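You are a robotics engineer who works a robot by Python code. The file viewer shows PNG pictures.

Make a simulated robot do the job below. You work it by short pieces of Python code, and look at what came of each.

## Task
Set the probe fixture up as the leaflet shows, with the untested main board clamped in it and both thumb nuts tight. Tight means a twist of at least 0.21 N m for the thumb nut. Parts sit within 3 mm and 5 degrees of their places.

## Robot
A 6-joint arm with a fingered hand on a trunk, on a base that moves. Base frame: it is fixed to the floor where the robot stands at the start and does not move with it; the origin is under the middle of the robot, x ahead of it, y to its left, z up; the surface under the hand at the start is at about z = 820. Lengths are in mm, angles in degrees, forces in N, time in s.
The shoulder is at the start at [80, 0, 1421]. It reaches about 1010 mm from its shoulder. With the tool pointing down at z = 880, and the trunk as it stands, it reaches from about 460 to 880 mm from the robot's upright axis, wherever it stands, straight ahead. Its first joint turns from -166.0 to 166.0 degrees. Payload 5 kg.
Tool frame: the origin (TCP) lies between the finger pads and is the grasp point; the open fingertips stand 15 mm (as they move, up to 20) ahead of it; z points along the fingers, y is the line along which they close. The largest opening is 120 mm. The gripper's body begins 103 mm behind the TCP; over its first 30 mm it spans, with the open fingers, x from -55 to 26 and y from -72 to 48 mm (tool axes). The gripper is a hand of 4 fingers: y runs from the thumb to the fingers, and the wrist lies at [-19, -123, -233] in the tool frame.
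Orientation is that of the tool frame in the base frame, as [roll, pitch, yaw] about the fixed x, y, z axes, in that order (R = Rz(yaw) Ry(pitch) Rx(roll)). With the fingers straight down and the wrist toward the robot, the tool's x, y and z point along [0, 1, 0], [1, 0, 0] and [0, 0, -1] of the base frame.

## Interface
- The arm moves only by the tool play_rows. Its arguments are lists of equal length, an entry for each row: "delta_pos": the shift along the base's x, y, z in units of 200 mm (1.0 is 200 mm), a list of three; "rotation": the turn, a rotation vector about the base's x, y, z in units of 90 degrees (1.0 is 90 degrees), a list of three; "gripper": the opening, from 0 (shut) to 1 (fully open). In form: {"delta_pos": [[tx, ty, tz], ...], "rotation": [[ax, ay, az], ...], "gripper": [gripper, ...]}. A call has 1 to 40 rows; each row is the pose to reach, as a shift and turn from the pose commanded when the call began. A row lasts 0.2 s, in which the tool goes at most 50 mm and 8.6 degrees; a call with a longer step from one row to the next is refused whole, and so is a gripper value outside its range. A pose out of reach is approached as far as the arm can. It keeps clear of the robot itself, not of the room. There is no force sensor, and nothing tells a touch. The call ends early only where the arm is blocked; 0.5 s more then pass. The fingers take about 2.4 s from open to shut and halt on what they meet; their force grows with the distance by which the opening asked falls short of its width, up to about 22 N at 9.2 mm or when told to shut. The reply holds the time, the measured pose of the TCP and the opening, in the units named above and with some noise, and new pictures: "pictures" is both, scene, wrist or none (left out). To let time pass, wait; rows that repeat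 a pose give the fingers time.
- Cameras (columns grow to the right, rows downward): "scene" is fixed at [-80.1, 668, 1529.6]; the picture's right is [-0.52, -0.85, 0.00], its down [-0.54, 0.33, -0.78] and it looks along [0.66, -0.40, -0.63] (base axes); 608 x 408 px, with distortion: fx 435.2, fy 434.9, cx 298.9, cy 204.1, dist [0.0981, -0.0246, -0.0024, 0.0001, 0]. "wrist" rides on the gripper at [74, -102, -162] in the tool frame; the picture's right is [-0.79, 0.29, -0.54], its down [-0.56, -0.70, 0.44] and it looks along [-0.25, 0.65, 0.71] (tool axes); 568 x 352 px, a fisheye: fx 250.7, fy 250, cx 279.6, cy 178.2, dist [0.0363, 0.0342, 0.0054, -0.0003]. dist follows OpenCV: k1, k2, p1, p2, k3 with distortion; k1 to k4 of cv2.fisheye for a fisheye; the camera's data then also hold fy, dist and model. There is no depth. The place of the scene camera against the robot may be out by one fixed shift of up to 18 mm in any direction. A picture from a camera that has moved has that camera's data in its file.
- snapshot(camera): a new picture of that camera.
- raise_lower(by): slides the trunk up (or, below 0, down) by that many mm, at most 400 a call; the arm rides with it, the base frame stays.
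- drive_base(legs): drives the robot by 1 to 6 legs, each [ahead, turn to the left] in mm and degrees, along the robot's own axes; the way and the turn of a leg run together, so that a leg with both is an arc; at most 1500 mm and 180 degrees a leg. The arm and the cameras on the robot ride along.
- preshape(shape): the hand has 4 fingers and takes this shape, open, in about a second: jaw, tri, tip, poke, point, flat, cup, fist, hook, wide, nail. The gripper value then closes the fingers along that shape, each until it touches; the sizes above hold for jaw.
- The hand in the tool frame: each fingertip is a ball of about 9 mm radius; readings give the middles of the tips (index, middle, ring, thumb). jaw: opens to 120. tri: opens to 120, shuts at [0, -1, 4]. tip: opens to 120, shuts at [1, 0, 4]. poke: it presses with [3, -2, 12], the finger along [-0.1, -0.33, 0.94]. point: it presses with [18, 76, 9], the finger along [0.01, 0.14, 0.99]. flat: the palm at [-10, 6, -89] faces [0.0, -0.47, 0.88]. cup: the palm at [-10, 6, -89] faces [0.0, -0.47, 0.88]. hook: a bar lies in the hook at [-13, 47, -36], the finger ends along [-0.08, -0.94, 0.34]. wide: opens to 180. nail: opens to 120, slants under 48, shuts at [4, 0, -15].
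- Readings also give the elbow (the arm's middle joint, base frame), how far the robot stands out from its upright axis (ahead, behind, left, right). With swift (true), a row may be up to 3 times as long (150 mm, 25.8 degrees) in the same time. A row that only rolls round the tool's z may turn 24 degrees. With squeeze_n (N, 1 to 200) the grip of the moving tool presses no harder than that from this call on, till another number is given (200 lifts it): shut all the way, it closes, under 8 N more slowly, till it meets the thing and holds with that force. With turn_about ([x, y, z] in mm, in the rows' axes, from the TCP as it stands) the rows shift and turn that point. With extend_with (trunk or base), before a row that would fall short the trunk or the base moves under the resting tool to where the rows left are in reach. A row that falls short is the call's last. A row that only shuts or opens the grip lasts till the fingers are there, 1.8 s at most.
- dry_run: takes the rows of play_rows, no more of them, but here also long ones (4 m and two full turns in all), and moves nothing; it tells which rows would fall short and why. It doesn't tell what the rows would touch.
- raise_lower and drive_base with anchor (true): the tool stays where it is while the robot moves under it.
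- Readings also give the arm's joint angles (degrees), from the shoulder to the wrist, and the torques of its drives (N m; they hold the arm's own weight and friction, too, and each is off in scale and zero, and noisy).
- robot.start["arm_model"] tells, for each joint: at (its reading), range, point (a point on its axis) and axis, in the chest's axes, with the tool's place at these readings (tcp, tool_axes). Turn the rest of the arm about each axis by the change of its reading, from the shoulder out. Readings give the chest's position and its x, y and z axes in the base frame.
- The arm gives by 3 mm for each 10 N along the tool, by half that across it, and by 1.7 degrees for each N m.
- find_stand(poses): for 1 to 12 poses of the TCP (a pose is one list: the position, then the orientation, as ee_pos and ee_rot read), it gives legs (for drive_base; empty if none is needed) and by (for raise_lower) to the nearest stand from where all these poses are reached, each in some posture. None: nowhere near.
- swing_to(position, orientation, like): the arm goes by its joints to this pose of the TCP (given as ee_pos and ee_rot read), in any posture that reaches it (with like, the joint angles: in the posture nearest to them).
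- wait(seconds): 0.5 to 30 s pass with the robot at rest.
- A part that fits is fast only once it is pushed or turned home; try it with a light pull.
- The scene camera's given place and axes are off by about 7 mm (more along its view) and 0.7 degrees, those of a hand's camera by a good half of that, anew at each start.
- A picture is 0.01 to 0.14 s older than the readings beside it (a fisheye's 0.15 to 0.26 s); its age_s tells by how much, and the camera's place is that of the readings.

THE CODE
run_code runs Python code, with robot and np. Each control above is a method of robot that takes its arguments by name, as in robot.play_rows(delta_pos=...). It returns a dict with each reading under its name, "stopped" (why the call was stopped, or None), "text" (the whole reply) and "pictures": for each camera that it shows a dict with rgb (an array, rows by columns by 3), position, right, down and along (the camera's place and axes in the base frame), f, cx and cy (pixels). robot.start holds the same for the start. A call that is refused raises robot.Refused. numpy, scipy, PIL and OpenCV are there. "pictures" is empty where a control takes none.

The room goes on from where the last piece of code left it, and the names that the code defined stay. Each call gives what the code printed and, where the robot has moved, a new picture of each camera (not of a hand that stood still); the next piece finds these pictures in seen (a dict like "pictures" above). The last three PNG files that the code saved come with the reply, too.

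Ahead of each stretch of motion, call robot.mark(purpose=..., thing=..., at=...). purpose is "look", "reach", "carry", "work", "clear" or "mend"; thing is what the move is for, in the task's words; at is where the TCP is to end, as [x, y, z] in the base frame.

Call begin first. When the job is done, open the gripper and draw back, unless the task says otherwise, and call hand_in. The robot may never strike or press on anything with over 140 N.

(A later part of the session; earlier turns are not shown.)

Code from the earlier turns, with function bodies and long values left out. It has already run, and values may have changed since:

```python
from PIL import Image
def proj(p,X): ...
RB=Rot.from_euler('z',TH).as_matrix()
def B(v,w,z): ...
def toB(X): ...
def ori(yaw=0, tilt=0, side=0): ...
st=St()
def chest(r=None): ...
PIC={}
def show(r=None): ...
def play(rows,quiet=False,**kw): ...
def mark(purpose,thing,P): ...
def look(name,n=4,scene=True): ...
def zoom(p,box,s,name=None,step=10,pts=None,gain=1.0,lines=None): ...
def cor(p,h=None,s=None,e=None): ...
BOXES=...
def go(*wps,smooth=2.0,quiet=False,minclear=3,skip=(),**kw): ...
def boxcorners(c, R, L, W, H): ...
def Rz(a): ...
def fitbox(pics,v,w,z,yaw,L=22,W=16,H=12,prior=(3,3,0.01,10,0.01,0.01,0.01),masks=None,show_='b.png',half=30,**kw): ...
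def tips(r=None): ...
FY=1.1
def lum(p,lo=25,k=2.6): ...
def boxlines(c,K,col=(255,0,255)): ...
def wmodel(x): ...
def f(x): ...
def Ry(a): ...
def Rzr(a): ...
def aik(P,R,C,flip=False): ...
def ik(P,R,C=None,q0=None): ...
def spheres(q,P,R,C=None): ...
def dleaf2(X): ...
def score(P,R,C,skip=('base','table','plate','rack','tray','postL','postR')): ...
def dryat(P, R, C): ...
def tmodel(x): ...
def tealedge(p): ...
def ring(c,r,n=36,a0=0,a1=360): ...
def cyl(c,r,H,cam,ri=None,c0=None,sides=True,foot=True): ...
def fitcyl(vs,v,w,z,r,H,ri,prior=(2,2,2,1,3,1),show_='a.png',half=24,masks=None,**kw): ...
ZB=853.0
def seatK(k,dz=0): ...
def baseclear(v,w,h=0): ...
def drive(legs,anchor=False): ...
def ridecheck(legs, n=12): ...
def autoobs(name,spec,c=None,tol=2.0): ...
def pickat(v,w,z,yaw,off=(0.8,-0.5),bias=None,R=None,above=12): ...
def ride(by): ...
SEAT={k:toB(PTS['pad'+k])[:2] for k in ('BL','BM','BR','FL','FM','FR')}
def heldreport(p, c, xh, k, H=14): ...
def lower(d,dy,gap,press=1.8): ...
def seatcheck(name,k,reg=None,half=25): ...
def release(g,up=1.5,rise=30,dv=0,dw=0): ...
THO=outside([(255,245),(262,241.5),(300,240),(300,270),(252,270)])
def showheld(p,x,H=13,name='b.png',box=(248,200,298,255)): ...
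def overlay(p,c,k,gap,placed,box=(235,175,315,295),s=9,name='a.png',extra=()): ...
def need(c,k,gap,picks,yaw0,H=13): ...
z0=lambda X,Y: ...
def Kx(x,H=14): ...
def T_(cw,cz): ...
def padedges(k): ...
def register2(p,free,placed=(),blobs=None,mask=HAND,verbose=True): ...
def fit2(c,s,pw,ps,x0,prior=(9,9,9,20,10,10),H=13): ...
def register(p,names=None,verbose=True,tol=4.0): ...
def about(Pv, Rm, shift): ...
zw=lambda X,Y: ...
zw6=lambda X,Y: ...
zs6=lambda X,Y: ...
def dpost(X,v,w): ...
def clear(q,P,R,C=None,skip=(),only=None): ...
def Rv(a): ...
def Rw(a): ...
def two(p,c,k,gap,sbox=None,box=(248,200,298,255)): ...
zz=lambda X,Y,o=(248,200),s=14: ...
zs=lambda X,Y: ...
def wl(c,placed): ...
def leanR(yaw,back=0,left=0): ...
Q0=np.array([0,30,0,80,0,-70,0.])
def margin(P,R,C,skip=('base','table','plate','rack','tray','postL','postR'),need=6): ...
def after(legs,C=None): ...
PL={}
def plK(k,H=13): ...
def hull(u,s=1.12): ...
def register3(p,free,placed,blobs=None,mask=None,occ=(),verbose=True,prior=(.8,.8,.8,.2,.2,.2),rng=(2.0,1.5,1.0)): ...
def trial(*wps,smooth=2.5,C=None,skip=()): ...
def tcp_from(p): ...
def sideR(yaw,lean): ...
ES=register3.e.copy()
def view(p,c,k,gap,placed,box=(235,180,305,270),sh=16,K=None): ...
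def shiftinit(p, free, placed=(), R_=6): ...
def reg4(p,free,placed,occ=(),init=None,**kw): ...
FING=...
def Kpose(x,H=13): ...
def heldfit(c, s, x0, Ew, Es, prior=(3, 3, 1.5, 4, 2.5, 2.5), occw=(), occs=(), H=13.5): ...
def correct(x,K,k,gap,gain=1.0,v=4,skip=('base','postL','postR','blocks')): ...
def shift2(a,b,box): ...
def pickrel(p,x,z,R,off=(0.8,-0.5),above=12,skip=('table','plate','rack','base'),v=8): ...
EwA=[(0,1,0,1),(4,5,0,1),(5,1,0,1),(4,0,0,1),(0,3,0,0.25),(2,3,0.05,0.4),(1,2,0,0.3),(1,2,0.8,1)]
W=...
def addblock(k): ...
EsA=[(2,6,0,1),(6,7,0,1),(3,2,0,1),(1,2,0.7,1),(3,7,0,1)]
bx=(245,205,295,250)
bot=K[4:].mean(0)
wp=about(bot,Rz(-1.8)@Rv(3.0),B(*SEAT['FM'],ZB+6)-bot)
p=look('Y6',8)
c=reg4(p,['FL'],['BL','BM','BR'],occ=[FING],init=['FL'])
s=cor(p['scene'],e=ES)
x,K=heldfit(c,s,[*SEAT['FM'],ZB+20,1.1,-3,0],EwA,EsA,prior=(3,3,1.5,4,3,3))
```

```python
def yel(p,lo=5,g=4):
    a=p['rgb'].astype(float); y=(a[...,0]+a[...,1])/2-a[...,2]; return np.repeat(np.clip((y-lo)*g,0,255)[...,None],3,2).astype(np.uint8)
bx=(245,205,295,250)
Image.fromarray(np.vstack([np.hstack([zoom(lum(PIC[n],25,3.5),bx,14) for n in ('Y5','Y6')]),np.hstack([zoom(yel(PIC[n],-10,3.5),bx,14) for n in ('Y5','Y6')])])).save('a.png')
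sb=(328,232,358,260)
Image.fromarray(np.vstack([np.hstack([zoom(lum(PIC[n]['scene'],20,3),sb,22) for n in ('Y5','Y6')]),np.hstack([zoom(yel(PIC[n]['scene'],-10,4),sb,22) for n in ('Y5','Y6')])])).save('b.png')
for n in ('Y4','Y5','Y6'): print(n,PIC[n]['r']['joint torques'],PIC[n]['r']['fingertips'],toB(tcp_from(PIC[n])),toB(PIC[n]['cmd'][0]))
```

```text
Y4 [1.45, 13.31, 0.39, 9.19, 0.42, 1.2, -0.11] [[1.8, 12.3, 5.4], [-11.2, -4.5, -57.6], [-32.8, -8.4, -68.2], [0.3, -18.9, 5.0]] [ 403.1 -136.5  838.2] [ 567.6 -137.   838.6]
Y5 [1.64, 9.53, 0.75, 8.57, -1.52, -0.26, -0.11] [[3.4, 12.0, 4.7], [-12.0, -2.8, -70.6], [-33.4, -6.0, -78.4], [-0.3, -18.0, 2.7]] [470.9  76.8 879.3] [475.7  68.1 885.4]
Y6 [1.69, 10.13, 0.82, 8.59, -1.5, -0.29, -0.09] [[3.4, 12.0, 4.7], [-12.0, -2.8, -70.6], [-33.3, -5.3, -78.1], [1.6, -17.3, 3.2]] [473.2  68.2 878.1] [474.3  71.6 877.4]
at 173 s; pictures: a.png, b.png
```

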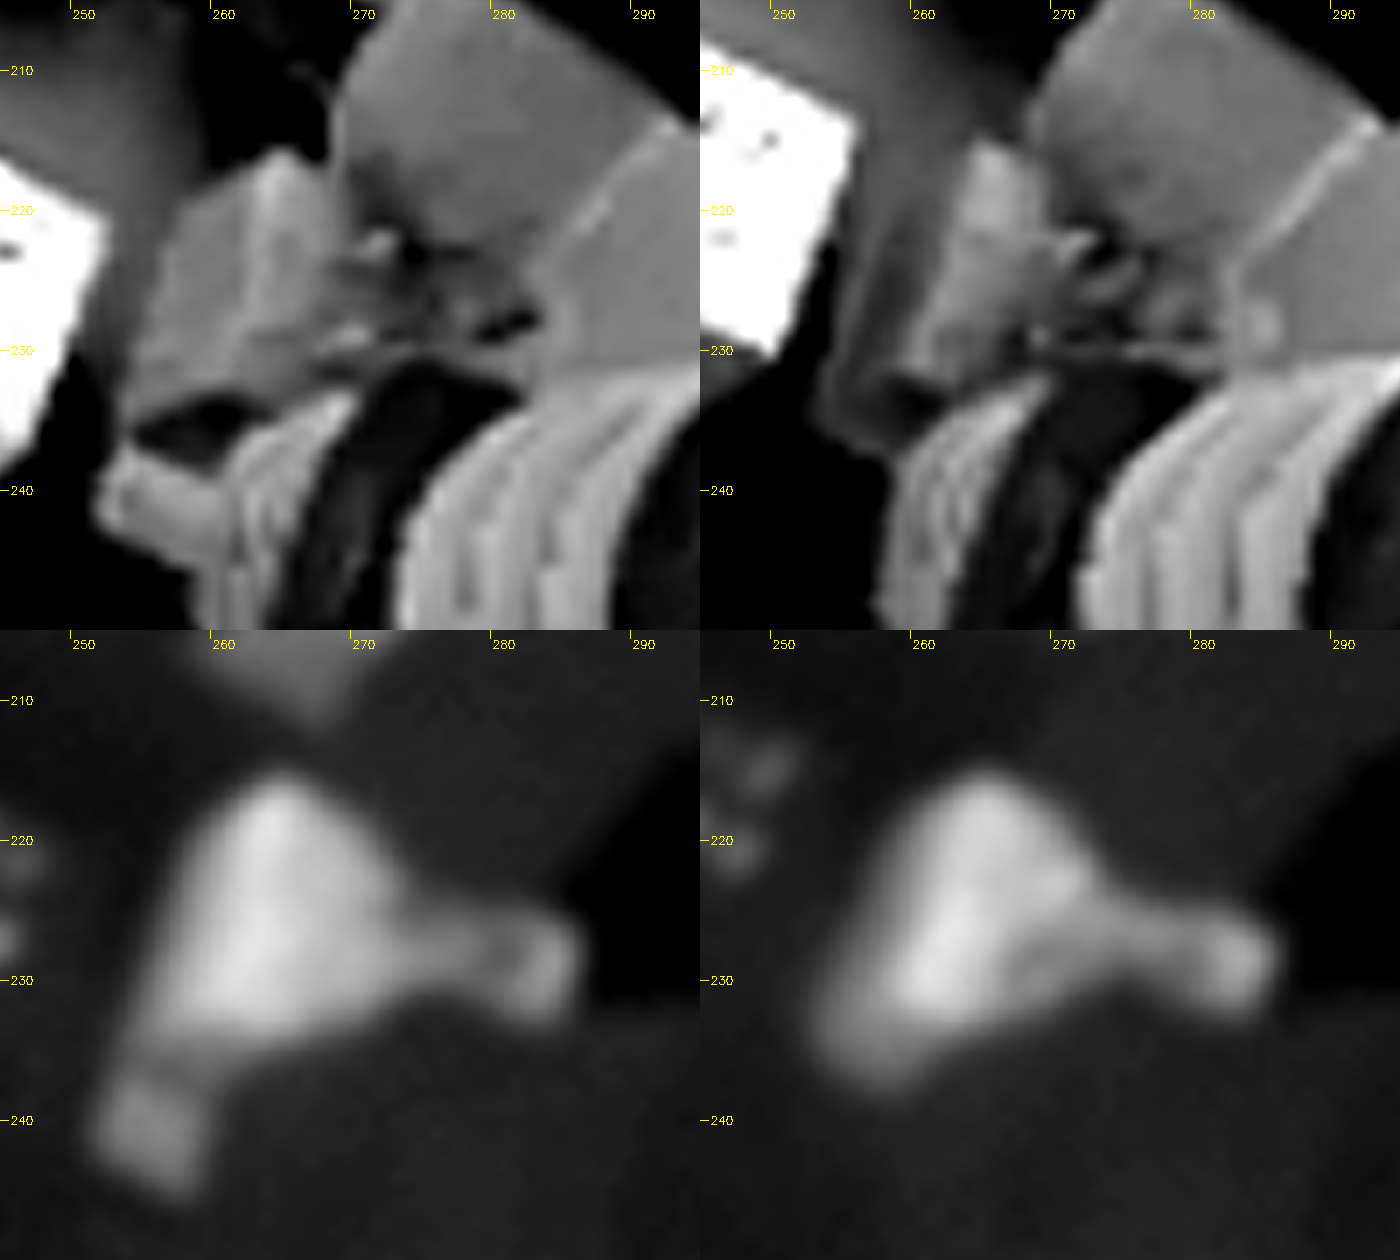

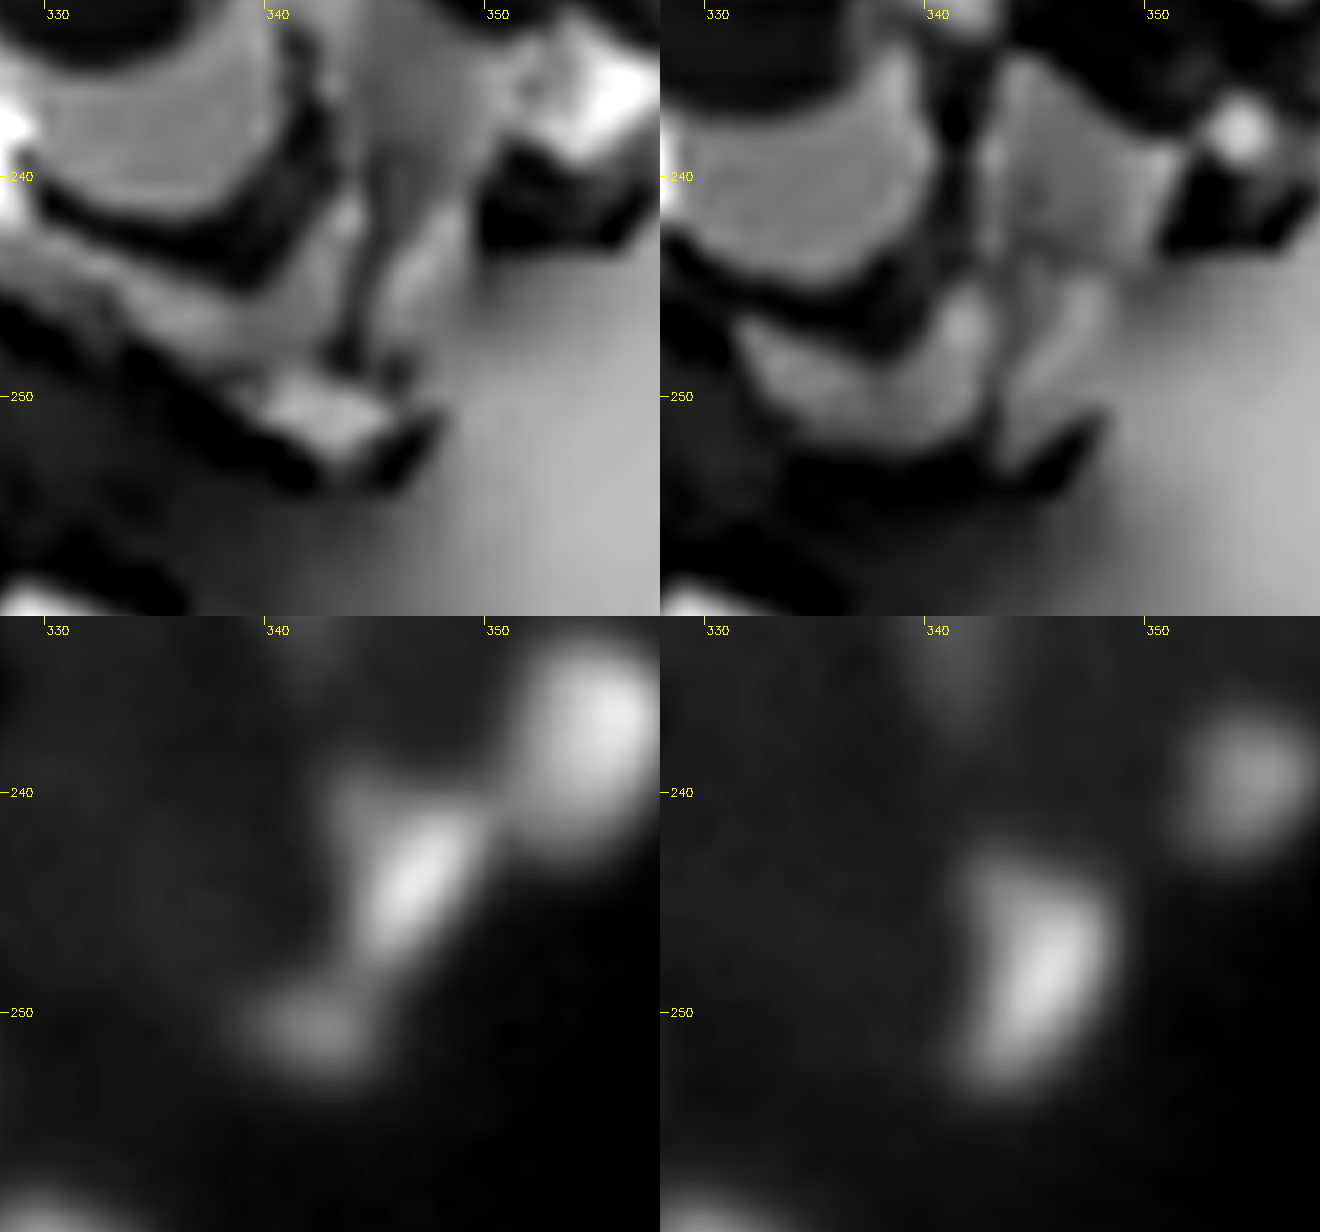

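```python
wp=about(B(476.6,69.6,858),Rz(4.8),B(0,0,0)); wp['w']=4
go(wp,smooth=1.2,skip=('base','postL','postR'),quiet=True,minclear=0); show(); tips()
p=look('Y7',8); c=reg4(p,['FL'],['BL','BM','BR'],occ=[FING],init=['FL']); s=cor(p['scene'],e=ES)
x,K=heldfit(c,s,[*SEAT['FM'],ZB+19,1.1,-3,0],EwA,EsA,prior=(3,3,1.0,4,3,3))
view(p,c,'FM',5,['BL','BM','BR','FR'],box=(240,195,298,255))
Image.fromarray(np.hstack([zoom(lum(p,20,3.5),bx,14),zoom(lum(p,20,3.5),bx,14,lines=boxlines(c,seatK('FM',5)))])).save('c.png')
```

```text
t 174.0 bench [473.5  68.8 878.8] err [-0.6 -2.6  1.4] [-0.  -0.3 -0. ] w 9.1 q [16.0, -5.2, 0.0, 100.4, -36.2, -102.8, 99.2] stopped None
tips [ 3.4 12.   4.7] [  1.6 -17.3   3.2] mid [ 2.5 -2.7  4. ] gap 11.4 width 9.1
shift (np.float64(2.5), np.float64(1.5)) [ 1.   0.2 -0.3  0.1 -0.3  0.1]
fit [3.82, -1.48, -1.79, -0.03, 0.78, -1.24] n [185] mad px 0.1
fit [476.07, 70.43, 870.59, -0.96, -1.26, -2.91] n [48, 48] mad px 0.11
bottom [476.8  70.1 856.6] top [476.1  70.4 870.6] yaw, tilts [-1.  -1.3 -2.9]
wrist corners [[239, 423], [305, 227], [558, 370], [504, 564], [144, 476], [210, 289], [454, 424], [399, 610]]
scene corners [[207, 273], [295, 185], [480, 279], [392, 370], [199, 372], [287, 283], [469, 378], [383, 468]]
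at 174 s; pictures: scene, wrist, a.png, b.png, c.png
```

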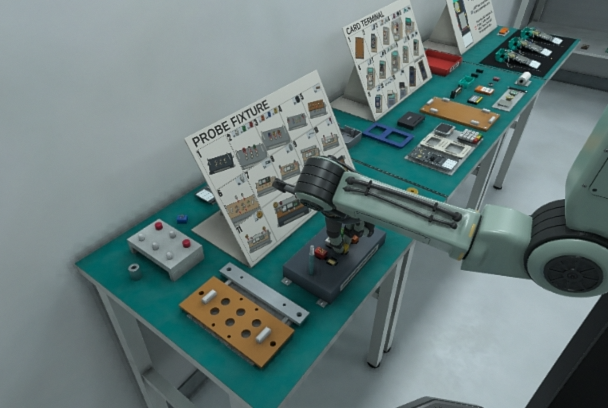

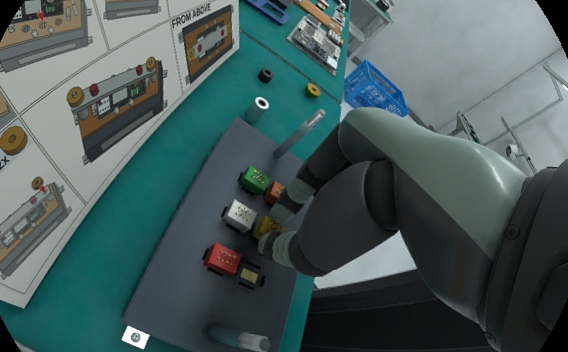

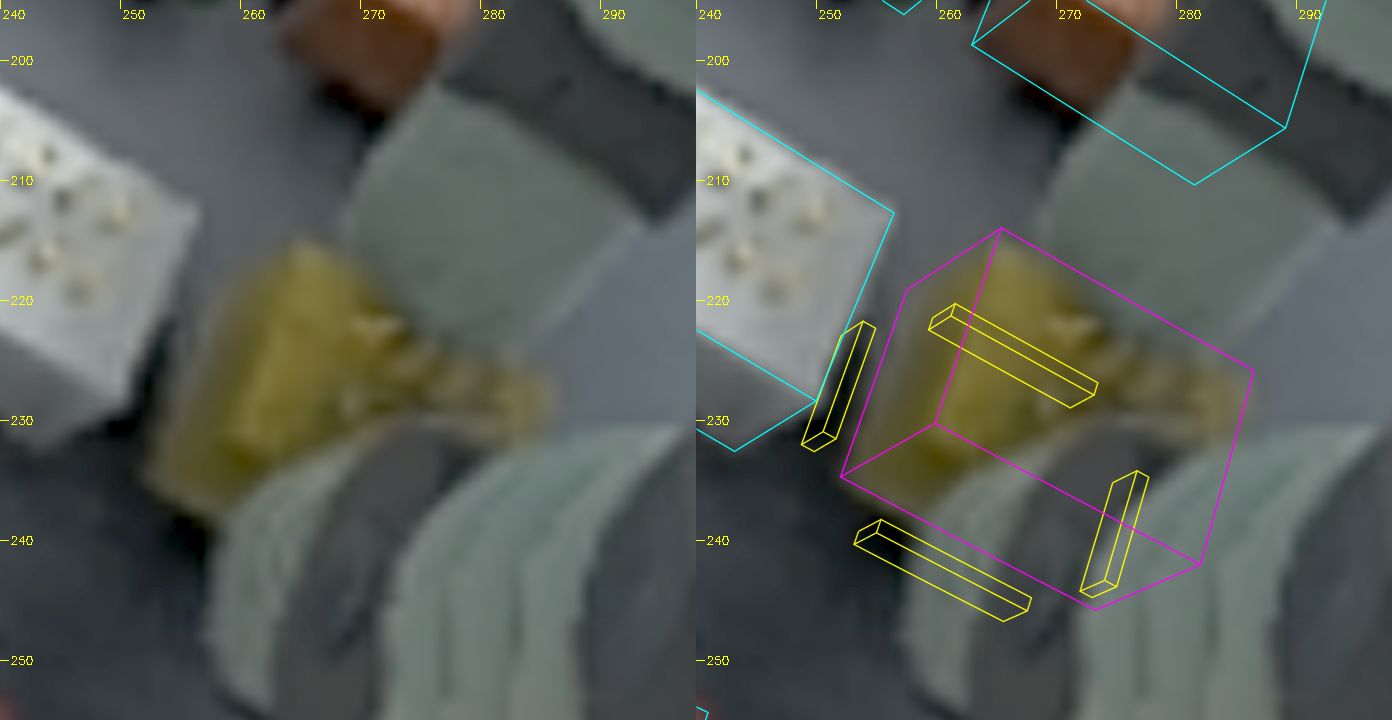

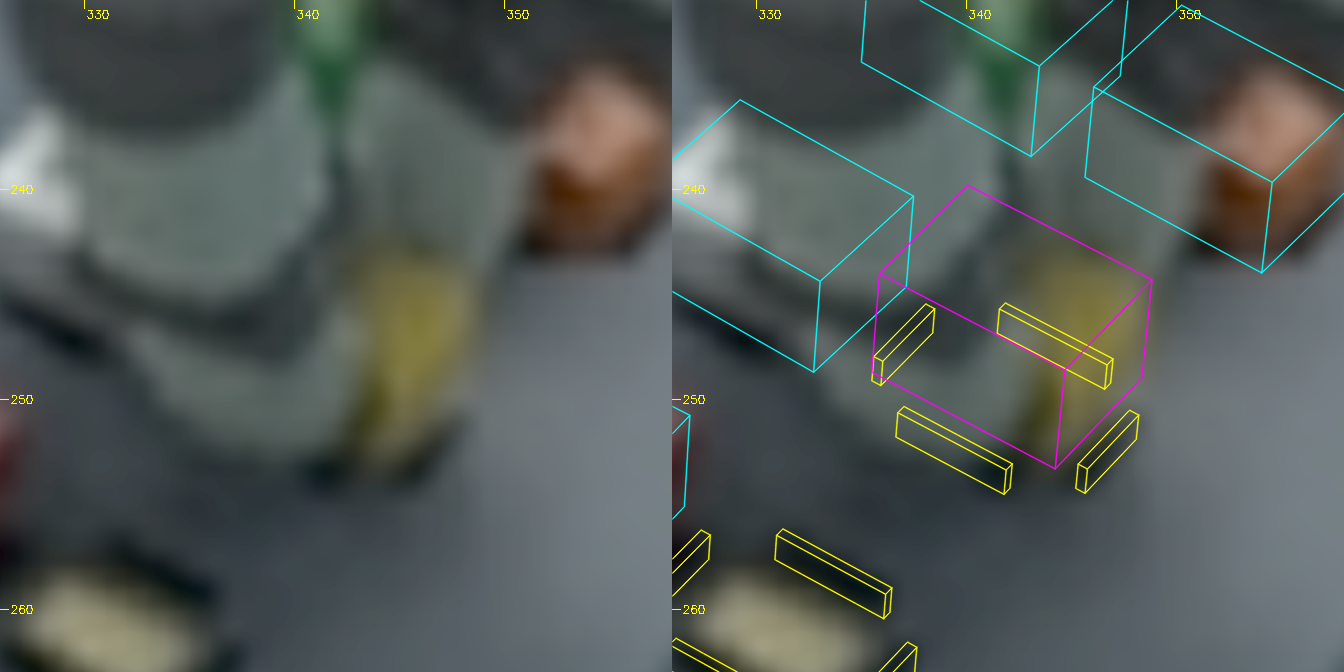

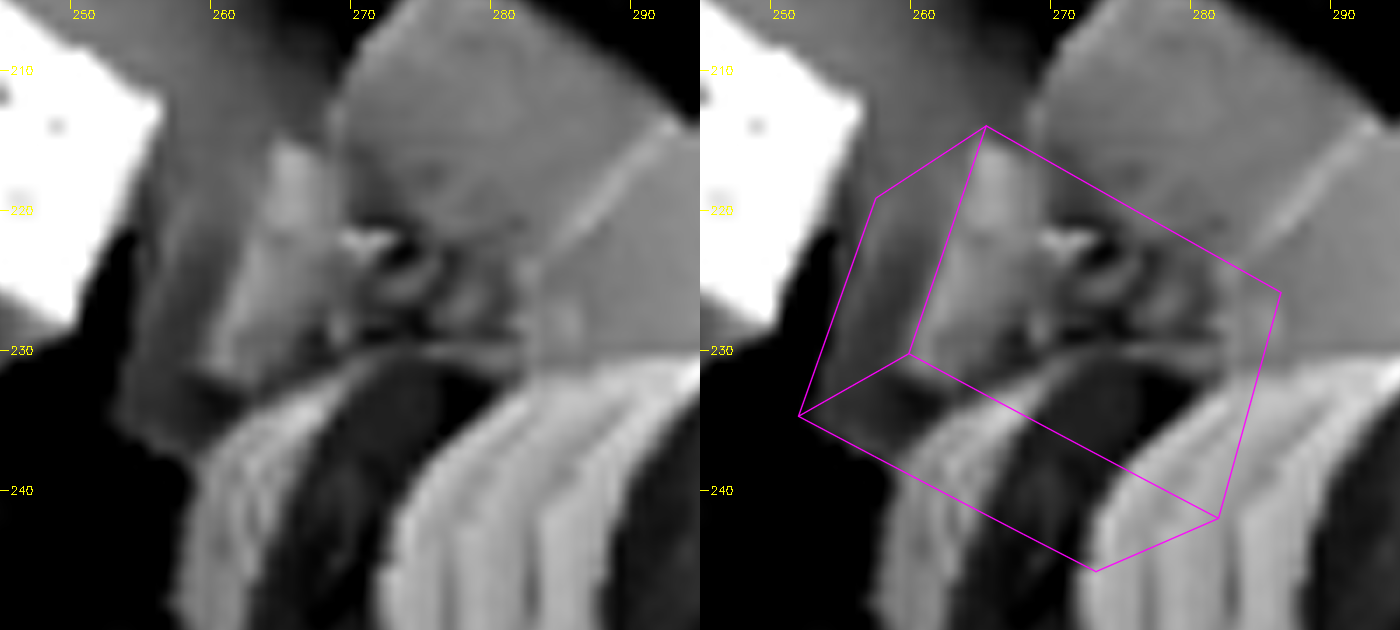

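```python
P0=st.P.copy()
go(dict(P=P0+B(0,-0.4,0),n=0.6),dict(P=P0+B(0,-0.4,-4.6),v=2.5),smooth=1.0,skip=('base','postL','postR'),quiet=True,minclear=-3); show(); tips(); print(st.r['joint torques'])
p=look('Y8',8); c=reg4(p,['FL'],['BL','BM','BR'],occ=[FING],init=['FL']); s=cor(p['scene'],e=ES)
view(p,c,'FM',0,['BL','BM','BR','FR'],box=(240,180,298,245))
Image.fromarray(np.hstack([zoom(lum(PIC['Y7'],20,3.5),bx,14),zoom(lum(p,20,3.5),bx,14,lines=boxlines(c,seatK('FM',0)))])).save('c.png')
print('scene hand',shift2(PIC['Y7']['scene'],p['scene'],(328,228,343,246)),'wrist white',shift2(PIC['Y7'],p,(222,198,256,232)))
```

```text
t 174.9 bench [473.4  70.  873.4] err [-0.7 -1.   0.6] [-0.1 -0.5 -0. ] w 9.1 q [16.1, -5.2, 0.0, 99.6, -36.2, -102.1, 99.7] stopped None
tips [ 3.4 12.   4.7] [  1.6 -17.3   3.2] mid [ 2.5 -2.7  4. ] gap 11.4 width 9.1
[1.65, 8.06, 0.72, 8.44, -1.38, -0.14, -0.13]
shift (np.float64(0.5), np.float64(0.5)) [ 0.2 -0.  -0.1  0.  -0.1  0. ]
fit [0.27, -0.56, -0.07, 0.1, 0.12, -0.1] n [185] mad px 0.09
wrist corners [[215, 614], [286, 422], [537, 567], [480, 758], [124, 667], [194, 483], [436, 621], [377, 804]]
scene corners [[204, 288], [292, 199], [476, 294], [389, 384], [197, 385], [284, 297], [466, 392], [379, 482]]
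scene hand [0.  1.1] wrist white [ 0.9 -1.2]
at 175 s; pictures: scene, wrist, a.png, b.png, c.png
```

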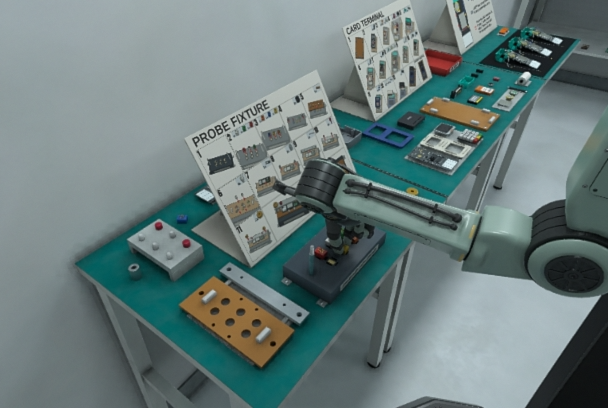

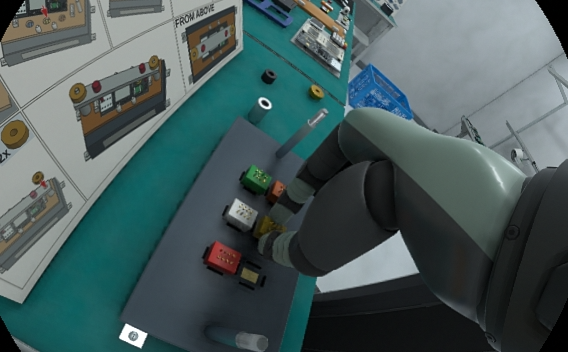

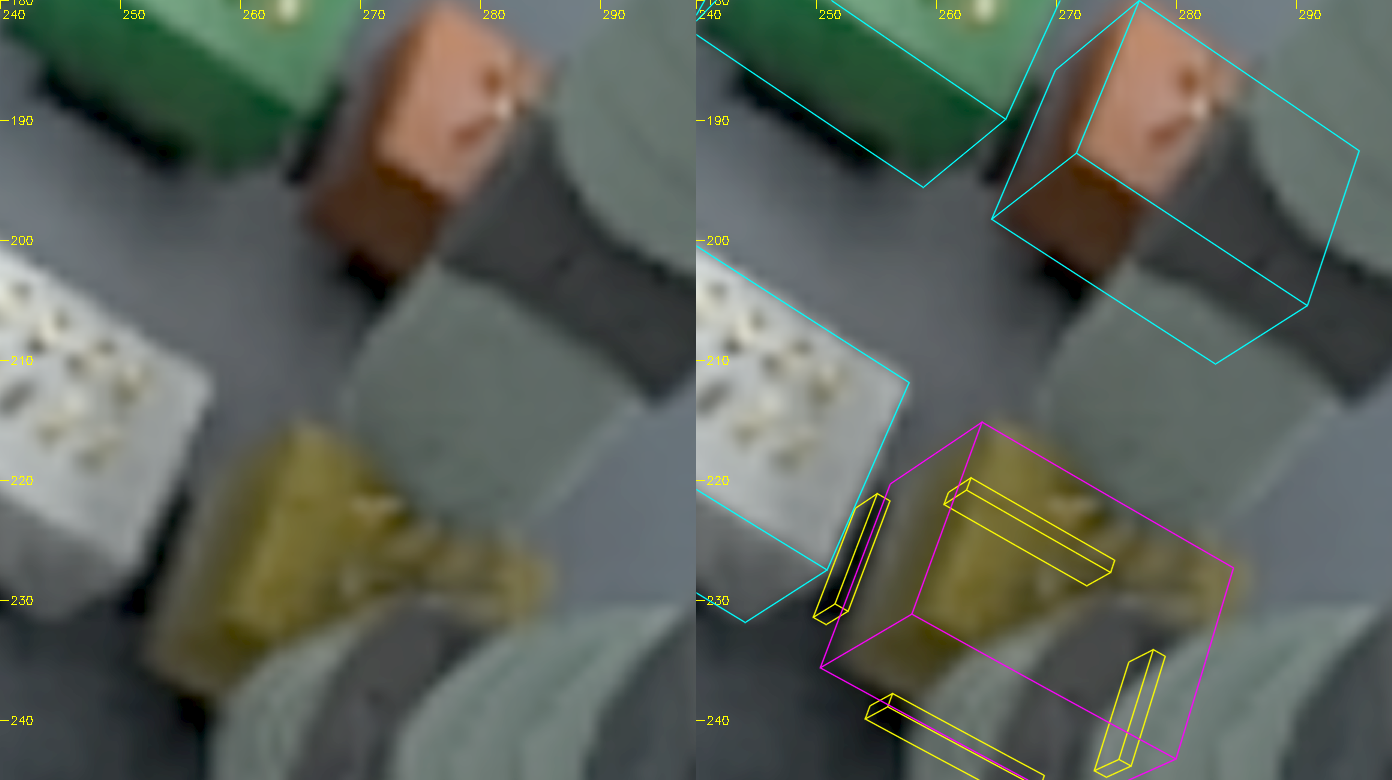

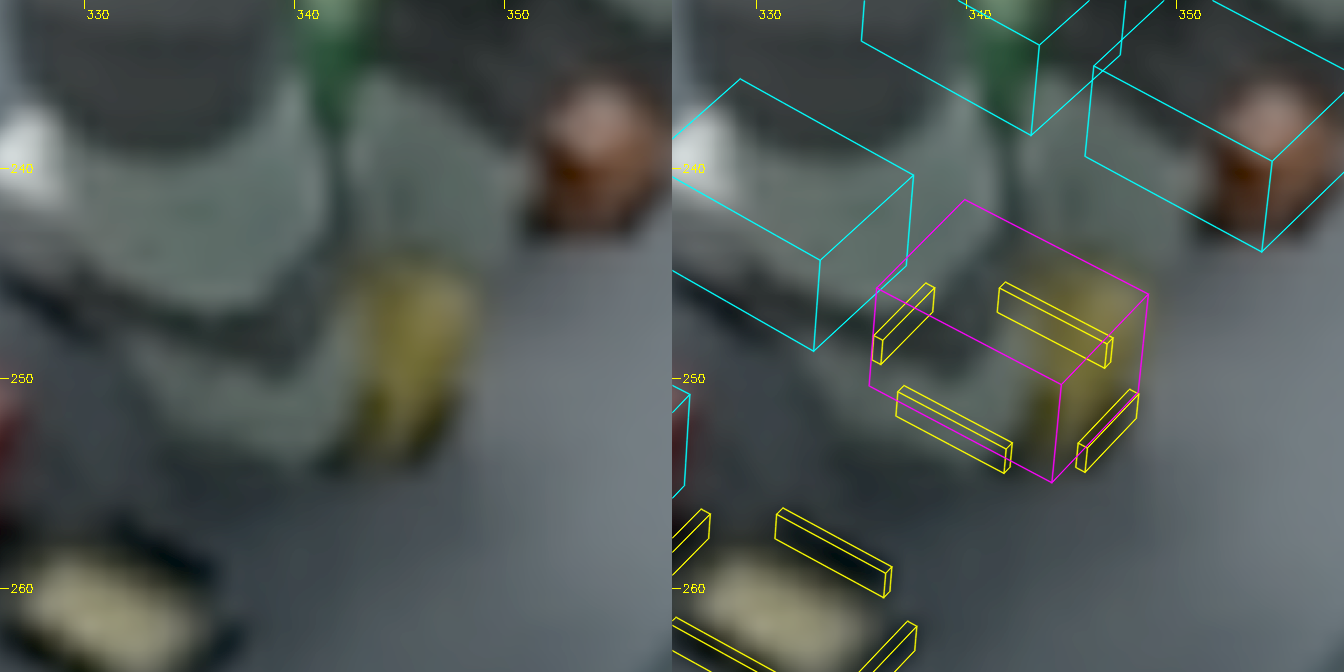

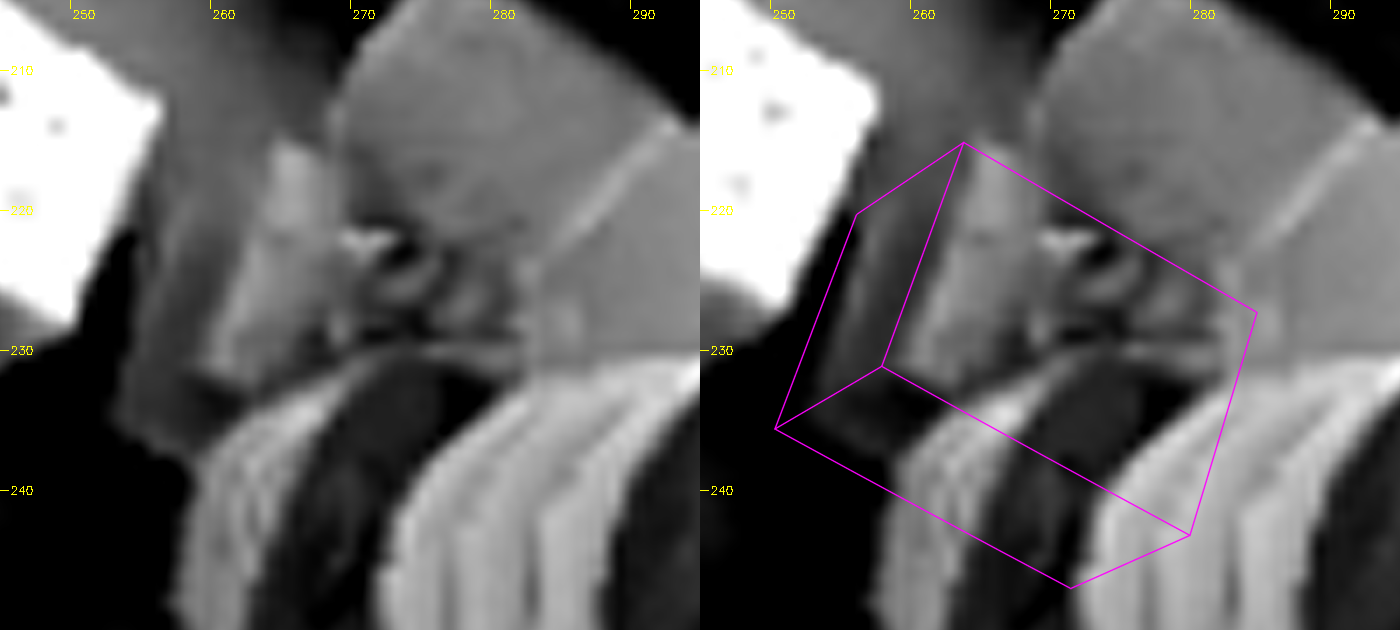

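```python
mark('clear','yellow block',st.P+B(0,2,36))
P0=st.P.copy(); R0=st.R.copy()
play([(P0+B(0,0,-0.6),R0,st.g),(P0+B(0,0.8,0),R0,0.15)],quiet=True)
go(dict(P=P0+B(0,1.5,10),v=5),dict(P=P0+B(0,2,36),g=0.22,v=12),smooth=1.2,skip=('base','postL','postR'),quiet=True,minclear=-4); show()
p=look('Y9',8); c=reg4(p,['FL'],['BL','BM','BR'],init=['FL']); s=cor(p['scene'],e=ES)
x=fitbox([c,s],*SEAT['FM'],ZB+14,FY,H=13,prior=(3,3,2,10,.01,.01,.01),masks=[THO,None],show_=None)
u=proj(c,seatK('FM')).mean(0).round().astype(int)
view(p,c,'FM',0,['BL','BM','BR','FR'],box=(u[0]-38,u[1]-48,u[0]+32,u[1]+25))
```

```text
t 177.2 bench [473.2  71.9 909.5] err [-0.9 -1.2  0.7] [-0.  -0.6 -0.1] w 23.4 q [15.6, -5.1, 0.0, 105.6, -37.0, -107.1, 96.3] stopped None
shift (np.float64(3.5), np.float64(-1.0)) [ 0.6  1.  -0.5  0.4 -0.2  0. ]
fit [0.49, -1.15, -4.02, -0.08, 0.32, -0.06] n [186] mad px 0.09
fit [476.55, 69.22, 866.82, 1.21, 22.0, 16.0, 13.0] n [65, 77] mad px 0.14
wrist corners [[290, 479], [347, 335], [538, 442], [489, 585], [230, 515], [286, 377], [470, 478], [422, 616]]
scene corners [[204, 288], [292, 199], [476, 294], [389, 384], [197, 385], [284, 297], [466, 392], [379, 482]]
at 177 s; pictures: scene, wrist, a.png, b.png
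```

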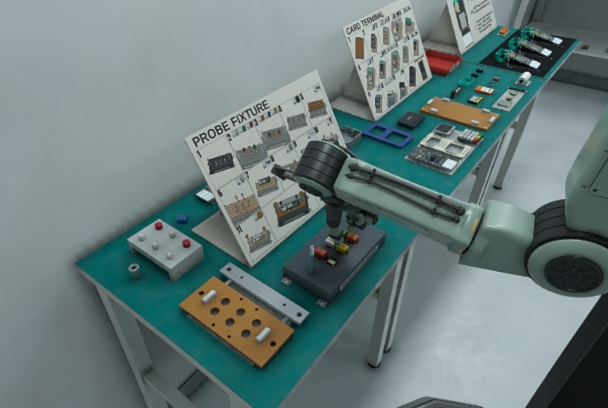

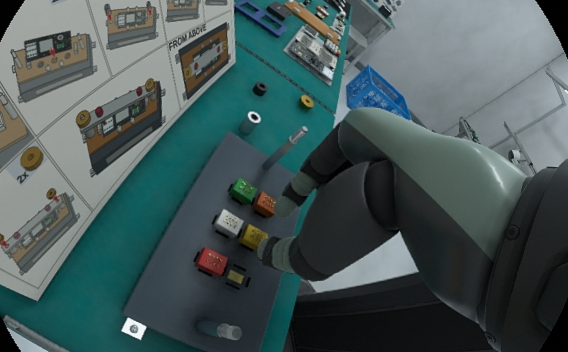

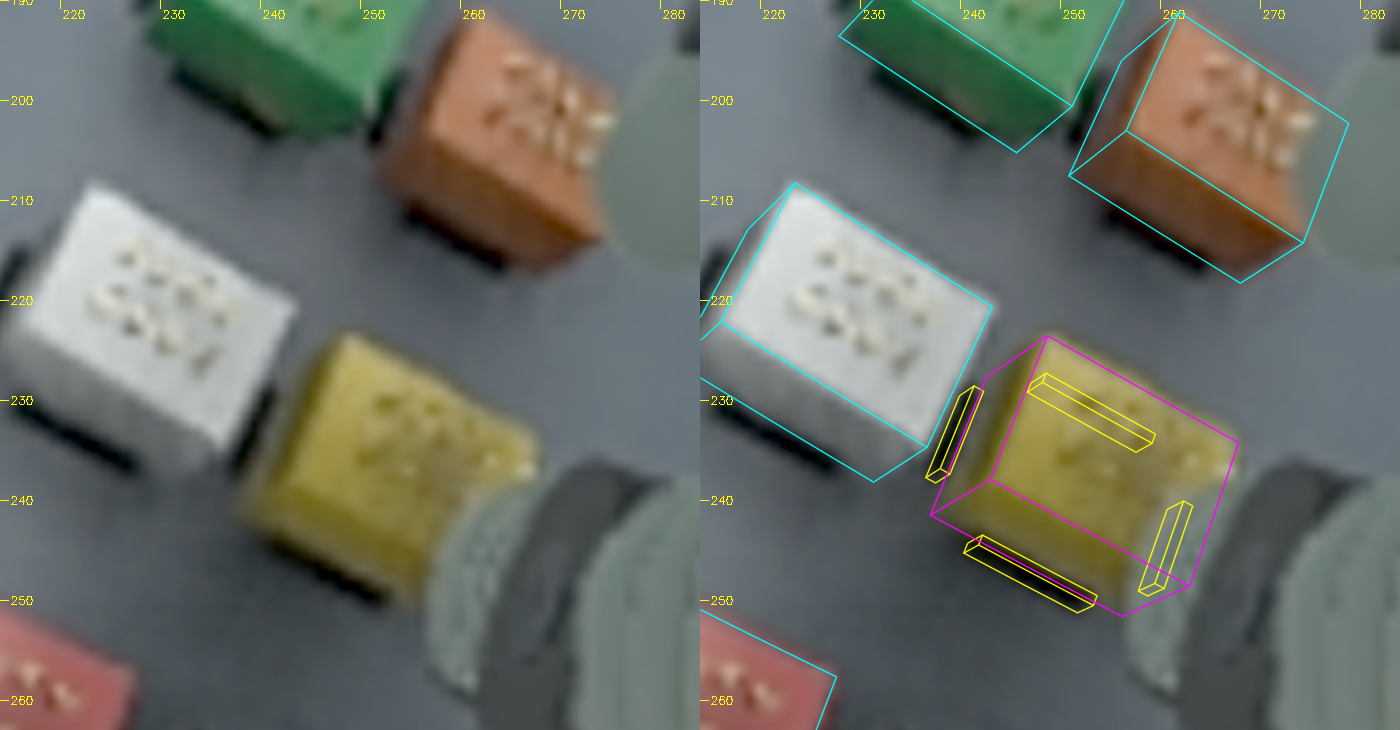

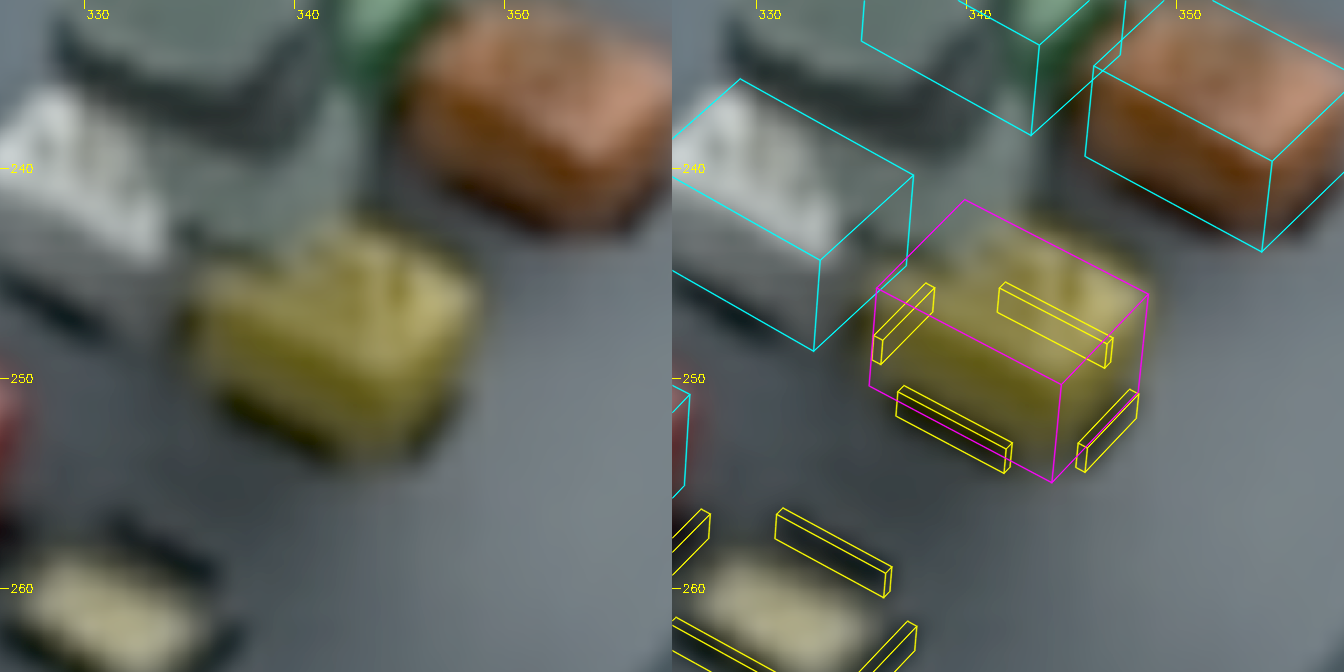

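```python
PL['FM']=x[:4].copy(); PL['FM'][2]=ZB+14; addblock('FM')
for lean in (-8,-10,-12):
    RBl=sideR(38.7-93.3,lean); P=B(847,200.3,839)
    for z in (1526,1480,1440):
        C=chest(); C[2,3]=z; q,e=ik(P,RBl,C,Q0); print(lean,z,round(e),q,{k:v for k,v in clear(q,P,RBl,C).items() if v[0]<25})
    P=B(475,107,873); R=sideR(-92.2,lean); q,e=ik(P,R,chest(),Q0); print('  FL',e,q,{k:v for k,v in clear(q,P,R).items() if v[0]<12})
```

```text
-8 1526 31 [ 15.   48.4   0.   12.5 -44.3 -48.6  98.5] {'leaf': (2.1, 38), 'rack': (14.1, 21), 'table': (22.9, 22)}
-8 1480 5 [ 15.   51.2   0.   12.5 -42.6 -50.6  96. ] {'leaf': (2.1, 38), 'rack': (14.1, 21), 'table': (22.9, 22)}
-8 1440 0 [ 15.   43.3   0.   35.6 -36.2 -62.4  84.4] {'leaf': (2.1, 38), 'rack': (14.1, 21), 'table': (22.9, 22)}
  FL 0.0 [   8.    -7.     0.   100.3  -37.3 -100.7  111.8] {'postL': (6.0, 23), 'base': (4.5, 19), 'BL': (7.8, 19), 'FM': (4.4, 20), 'FMp': (5.4, 22)}
-10 1526 27 [ 15.2  47.9   0.   12.5 -44.9 -46.5 100.2] {'leaf': (-2.8, 38), 'rack': (14.4, 21), 'table': (22.8, 22)}
-10 1480 0 [ 15.2  50.8   0.   12.5 -43.1 -48.6  97.5] {'leaf': (-2.8, 38), 'rack': (14.4, 21), 'table': (22.8, 22)}
-10 1440 0 [ 15.2  41.2   0.   39.4 -35.5 -62.   84.3] {'leaf': (-2.8, 38), 'rack': (14.4, 21), 'table': (22.8, 22)}
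  FL 0.0 [  7.5  -8.    0.  100.9 -37.8 -99.3 113.6] {'postL': (7.4, 23), 'base': (4.6, 19), 'BL': (7.7, 19), 'FM': (4.4, 20), 'FMp': (5.4, 22)}
-12 1526 22 [ 15.5  47.5   0.   12.5 -45.6 -44.5 101.9] {'leaf': (-7.6, 38), 'rack': (14.7, 21), 'table': (22.7, 22)}
-12 1480 0 [ 15.5  44.7   0.   24.9 -39.8 -51.5  93.2] {'leaf': (-7.6, 38), 'rack': (14.7, 21), 'table': (22.7, 22)}
-12 1440 0 [ 15.5  39.3   0.   42.5 -34.8 -61.3  84.3] {'leaf': (-7.6, 38), 'rack': (14.7, 21), 'table': (22.7, 22)}
  FL 0.0 [  6.9  -9.    0.  101.4 -38.4 -97.9 115.4] {'postL': (8.9, 23), 'base': (4.6, 19), 'BL': (7.5, 19), 'FM': (4.4, 20), 'FMp': (5.3, 22)}
at 177 s; pictures: none, as the robot has not moved
```

```python
RBl=sideR(38.7-93.3,-4)
W=[dict(P=B(530,80,925),R=ori(-90)),dict(P=B(585,170,950),R=ori(-80)),dict(P=B(680,315,965),R=ori(-62),g=0.25),dict(P=B(800,300,970),R=RBl),dict(P=B(847,203,970),v=30)]
trial(*W)
for dz in (0,-35,-70,-105):
    C=chest(); C[2,3]+=dz; P=B(847,203,970+dz); q,e=ik(P,RBl,C,Q0); print(dz,e,q,{k:v for k,v in clear(q,P,RBl,C).items() if v[0]<30})
P=B(847,200.3,839); q,e=ik(P,RBl,C,Q0); print(e,q,{k:v for k,v in clear(q,P,RBl,C).items() if v[0]<30})
```

```text
rows 18 ik err 0 joint margin 6.3 max dq 7.1 q end [ 14.3  44.6   0.   40.9 -35.2 -71.3  78.7] 
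  near: {'leaf': (-1.7, 36, 15), 'BL': (32.3, 19, 0), 'BLp': (30.2, 19, 0), 'BM': (31.0, 20, 0), 'BMp': (28.1, 20, 0), 'FR': (34.4, 20, 0), 'FRp': (31.9, 20, 0), 'FM': (29.0, 20, 0), 'FMp': (23.7, 20, 0)}
  q2 min -3.6 q6 min -108.7 q4 min 40.9
0 0.0 [ 14.3  44.6   0.   40.9 -35.2 -71.3  78.7] {'leaf': (3.7, 36)}
-35 0.0 [ 14.3  44.6   0.   40.9 -35.2 -71.3  78.7] {'leaf': (-6.2, 37)}
-70 0.0 [ 14.3  44.6   0.   40.9 -35.2 -71.3  78.7] {'leaf': (1.9, 38)}
-105 0.0 [ 14.3  44.6   0.   40.9 -35.2 -71.3  78.7] {'leaf': (7.1, 38), 'rack': (19.6, 21)}
0.0 [ 14.5  46.5   0.   32.6 -36.6 -66.1  82.5] {'leaf': (12.2, 38), 'rack': (13.4, 21), 'pin4': (27.3, 23), 'table': (23.0, 22)}
at 177 s; pictures: none, as the robot has not moved
```

```python
W=[dict(P=B(530,80,925),R=ori(-90)),dict(P=B(585,170,950),R=ori(-80)),dict(P=B(680,325,985),R=ori(-62),g=0.25),dict(P=B(790,325,1000),R=RBl),dict(P=B(852,262,1005),v=35)]
trial(*W)
for dz in (0,-35,-70,-100):
    C=chest(); C[2,3]+=dz; P=B(852,262,1005+dz); q,e=ik(P,RBl,C,Q0); print(dz,e,q,{k:v for k,v in clear(q,P,RBl,C).items() if v[0]<30})
mark('reach','blue block',B(847,200.3,839))
go(*W,smooth=2.5,quiet=True,minclear=15); ride(-100)
W=[dict(P=B(850,222,885),v=25),dict(P=B(848.5,203,862),v=15)]
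go(*W,smooth=1.8,minclear=7)
p=look('B1',6); c=cor(p)
x=fitbox([c],847,198.3,833,38.7,H=13,masks=[THO]); print(x,toB(tcp_from(p)))
```

```text
rows 17 ik err 0 joint margin 6.2 max dq 6.4 q end [  9.5  49.6   0.   37.1 -35.9 -75.   82. ] 
  near: {'leaf': (34.4, 34, 14), 'BL': (32.3, 19, 0), 'BLp': (30.2, 19, 0), 'BM': (31.0, 20, 0), 'BMp': (28.1, 20, 0), 'FR': (34.4, 20, 0), 'FRp': (31.9, 20, 0), 'FM': (29.0, 20, 0), 'FMp': (23.7, 20, 0)}
  q2 min -3.6 q6 min -108.8 q4 min 37.1
0 0.0 [  9.5  49.6   0.   37.1 -35.9 -75.   82. ] {}
-35 0.0 [  9.5  49.6   0.   37.1 -35.9 -75.   82. ] {}
-70 0.0 [  9.5  49.6   0.   37.1 -35.9 -75.   82. ] {}
-100 0.0 [  9.5  49.6   0.   37.1 -35.9 -75.   82. ] {'pin4': (17.2, 19)}
t 182.8 bench [851.6 259.8 905.6] err [-0.4 -2.2  0.6] [-0.  -0.  -0.1] w 31.0 q [9.6, 49.0, 0.0, 38.6, -35.7, -75.7, 81.5] stopped None
chest z 1429.2
rows 6 ik err 0 joint margin 36.3 max dq 1.5 q end [ 14.1  45.1   0.   38.4 -35.6 -69.8  80. ] 
  near: {'leaf': (8.4, 38, 5), 'rack': (11.0, 19, 2), 'pin4': (10.6, 19, 1)}
t 184.3 bench [848.3 199.7 862.8] err [-0.2 -3.3  0.8] [-0.  -0.  -0.1] w 31.0 q [14.4, 45.1, 0.0, 38.9, -35.5, -70.0, 79.6] stopped None
fit [845.74, 199.09, 833.0, 35.33, 22.0, 16.0, 13.0] n [28] mad px 0.06
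[845.7 199.1 833.   35.3  22.   16.   13. ] [849.5 198.7 862.9]
at 184 s; pictures: scene, wrist, b.png
```

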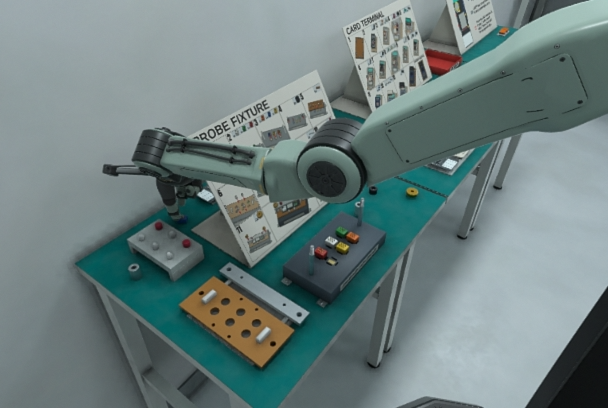

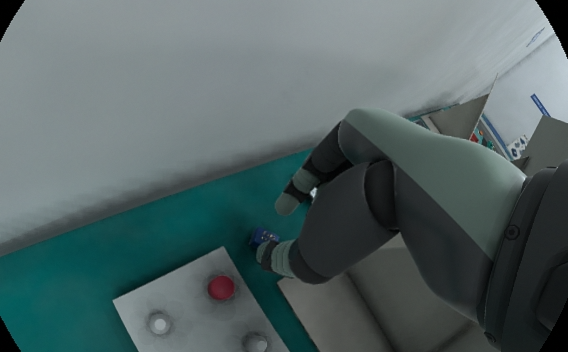

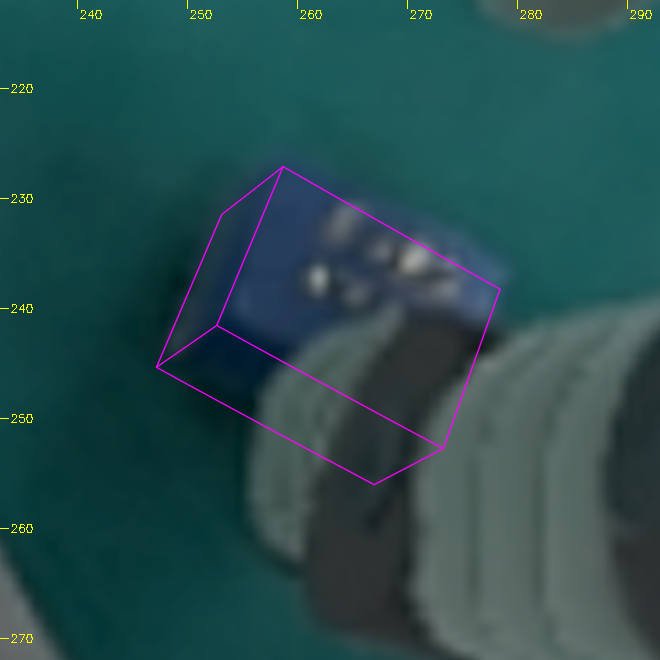

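```python
p=look('B1',16); c=cor(p); cb=dict(c); cb['rgb']=np.clip(p['rgb'].astype(float)*3,0,255).astype(np.uint8)
x=fitbox([cb],846.3,198,833,37,H=13,masks=[THO],show_=None,minamp=4); print(x,toB(tcp_from(p)))
bx=(240,215,290,260); K=boxcorners(B(*x[:3]),RB@Rz(x[3]),22,16,13)
Image.fromarray(np.hstack([zoom(cb,bx,14),zoom(cb,bx,14,lines=boxlines(c,K))])).save('a.png')
```

```text
fit [846.85, 197.61, 833.0, 38.64, 22.0, 16.0, 13.0] n [52] mad px 0.11
[846.9 197.6 833.   38.6  22.   16.   13. ] [849.5 198.7 862.9]
at 184 s; pictures: a.png
```

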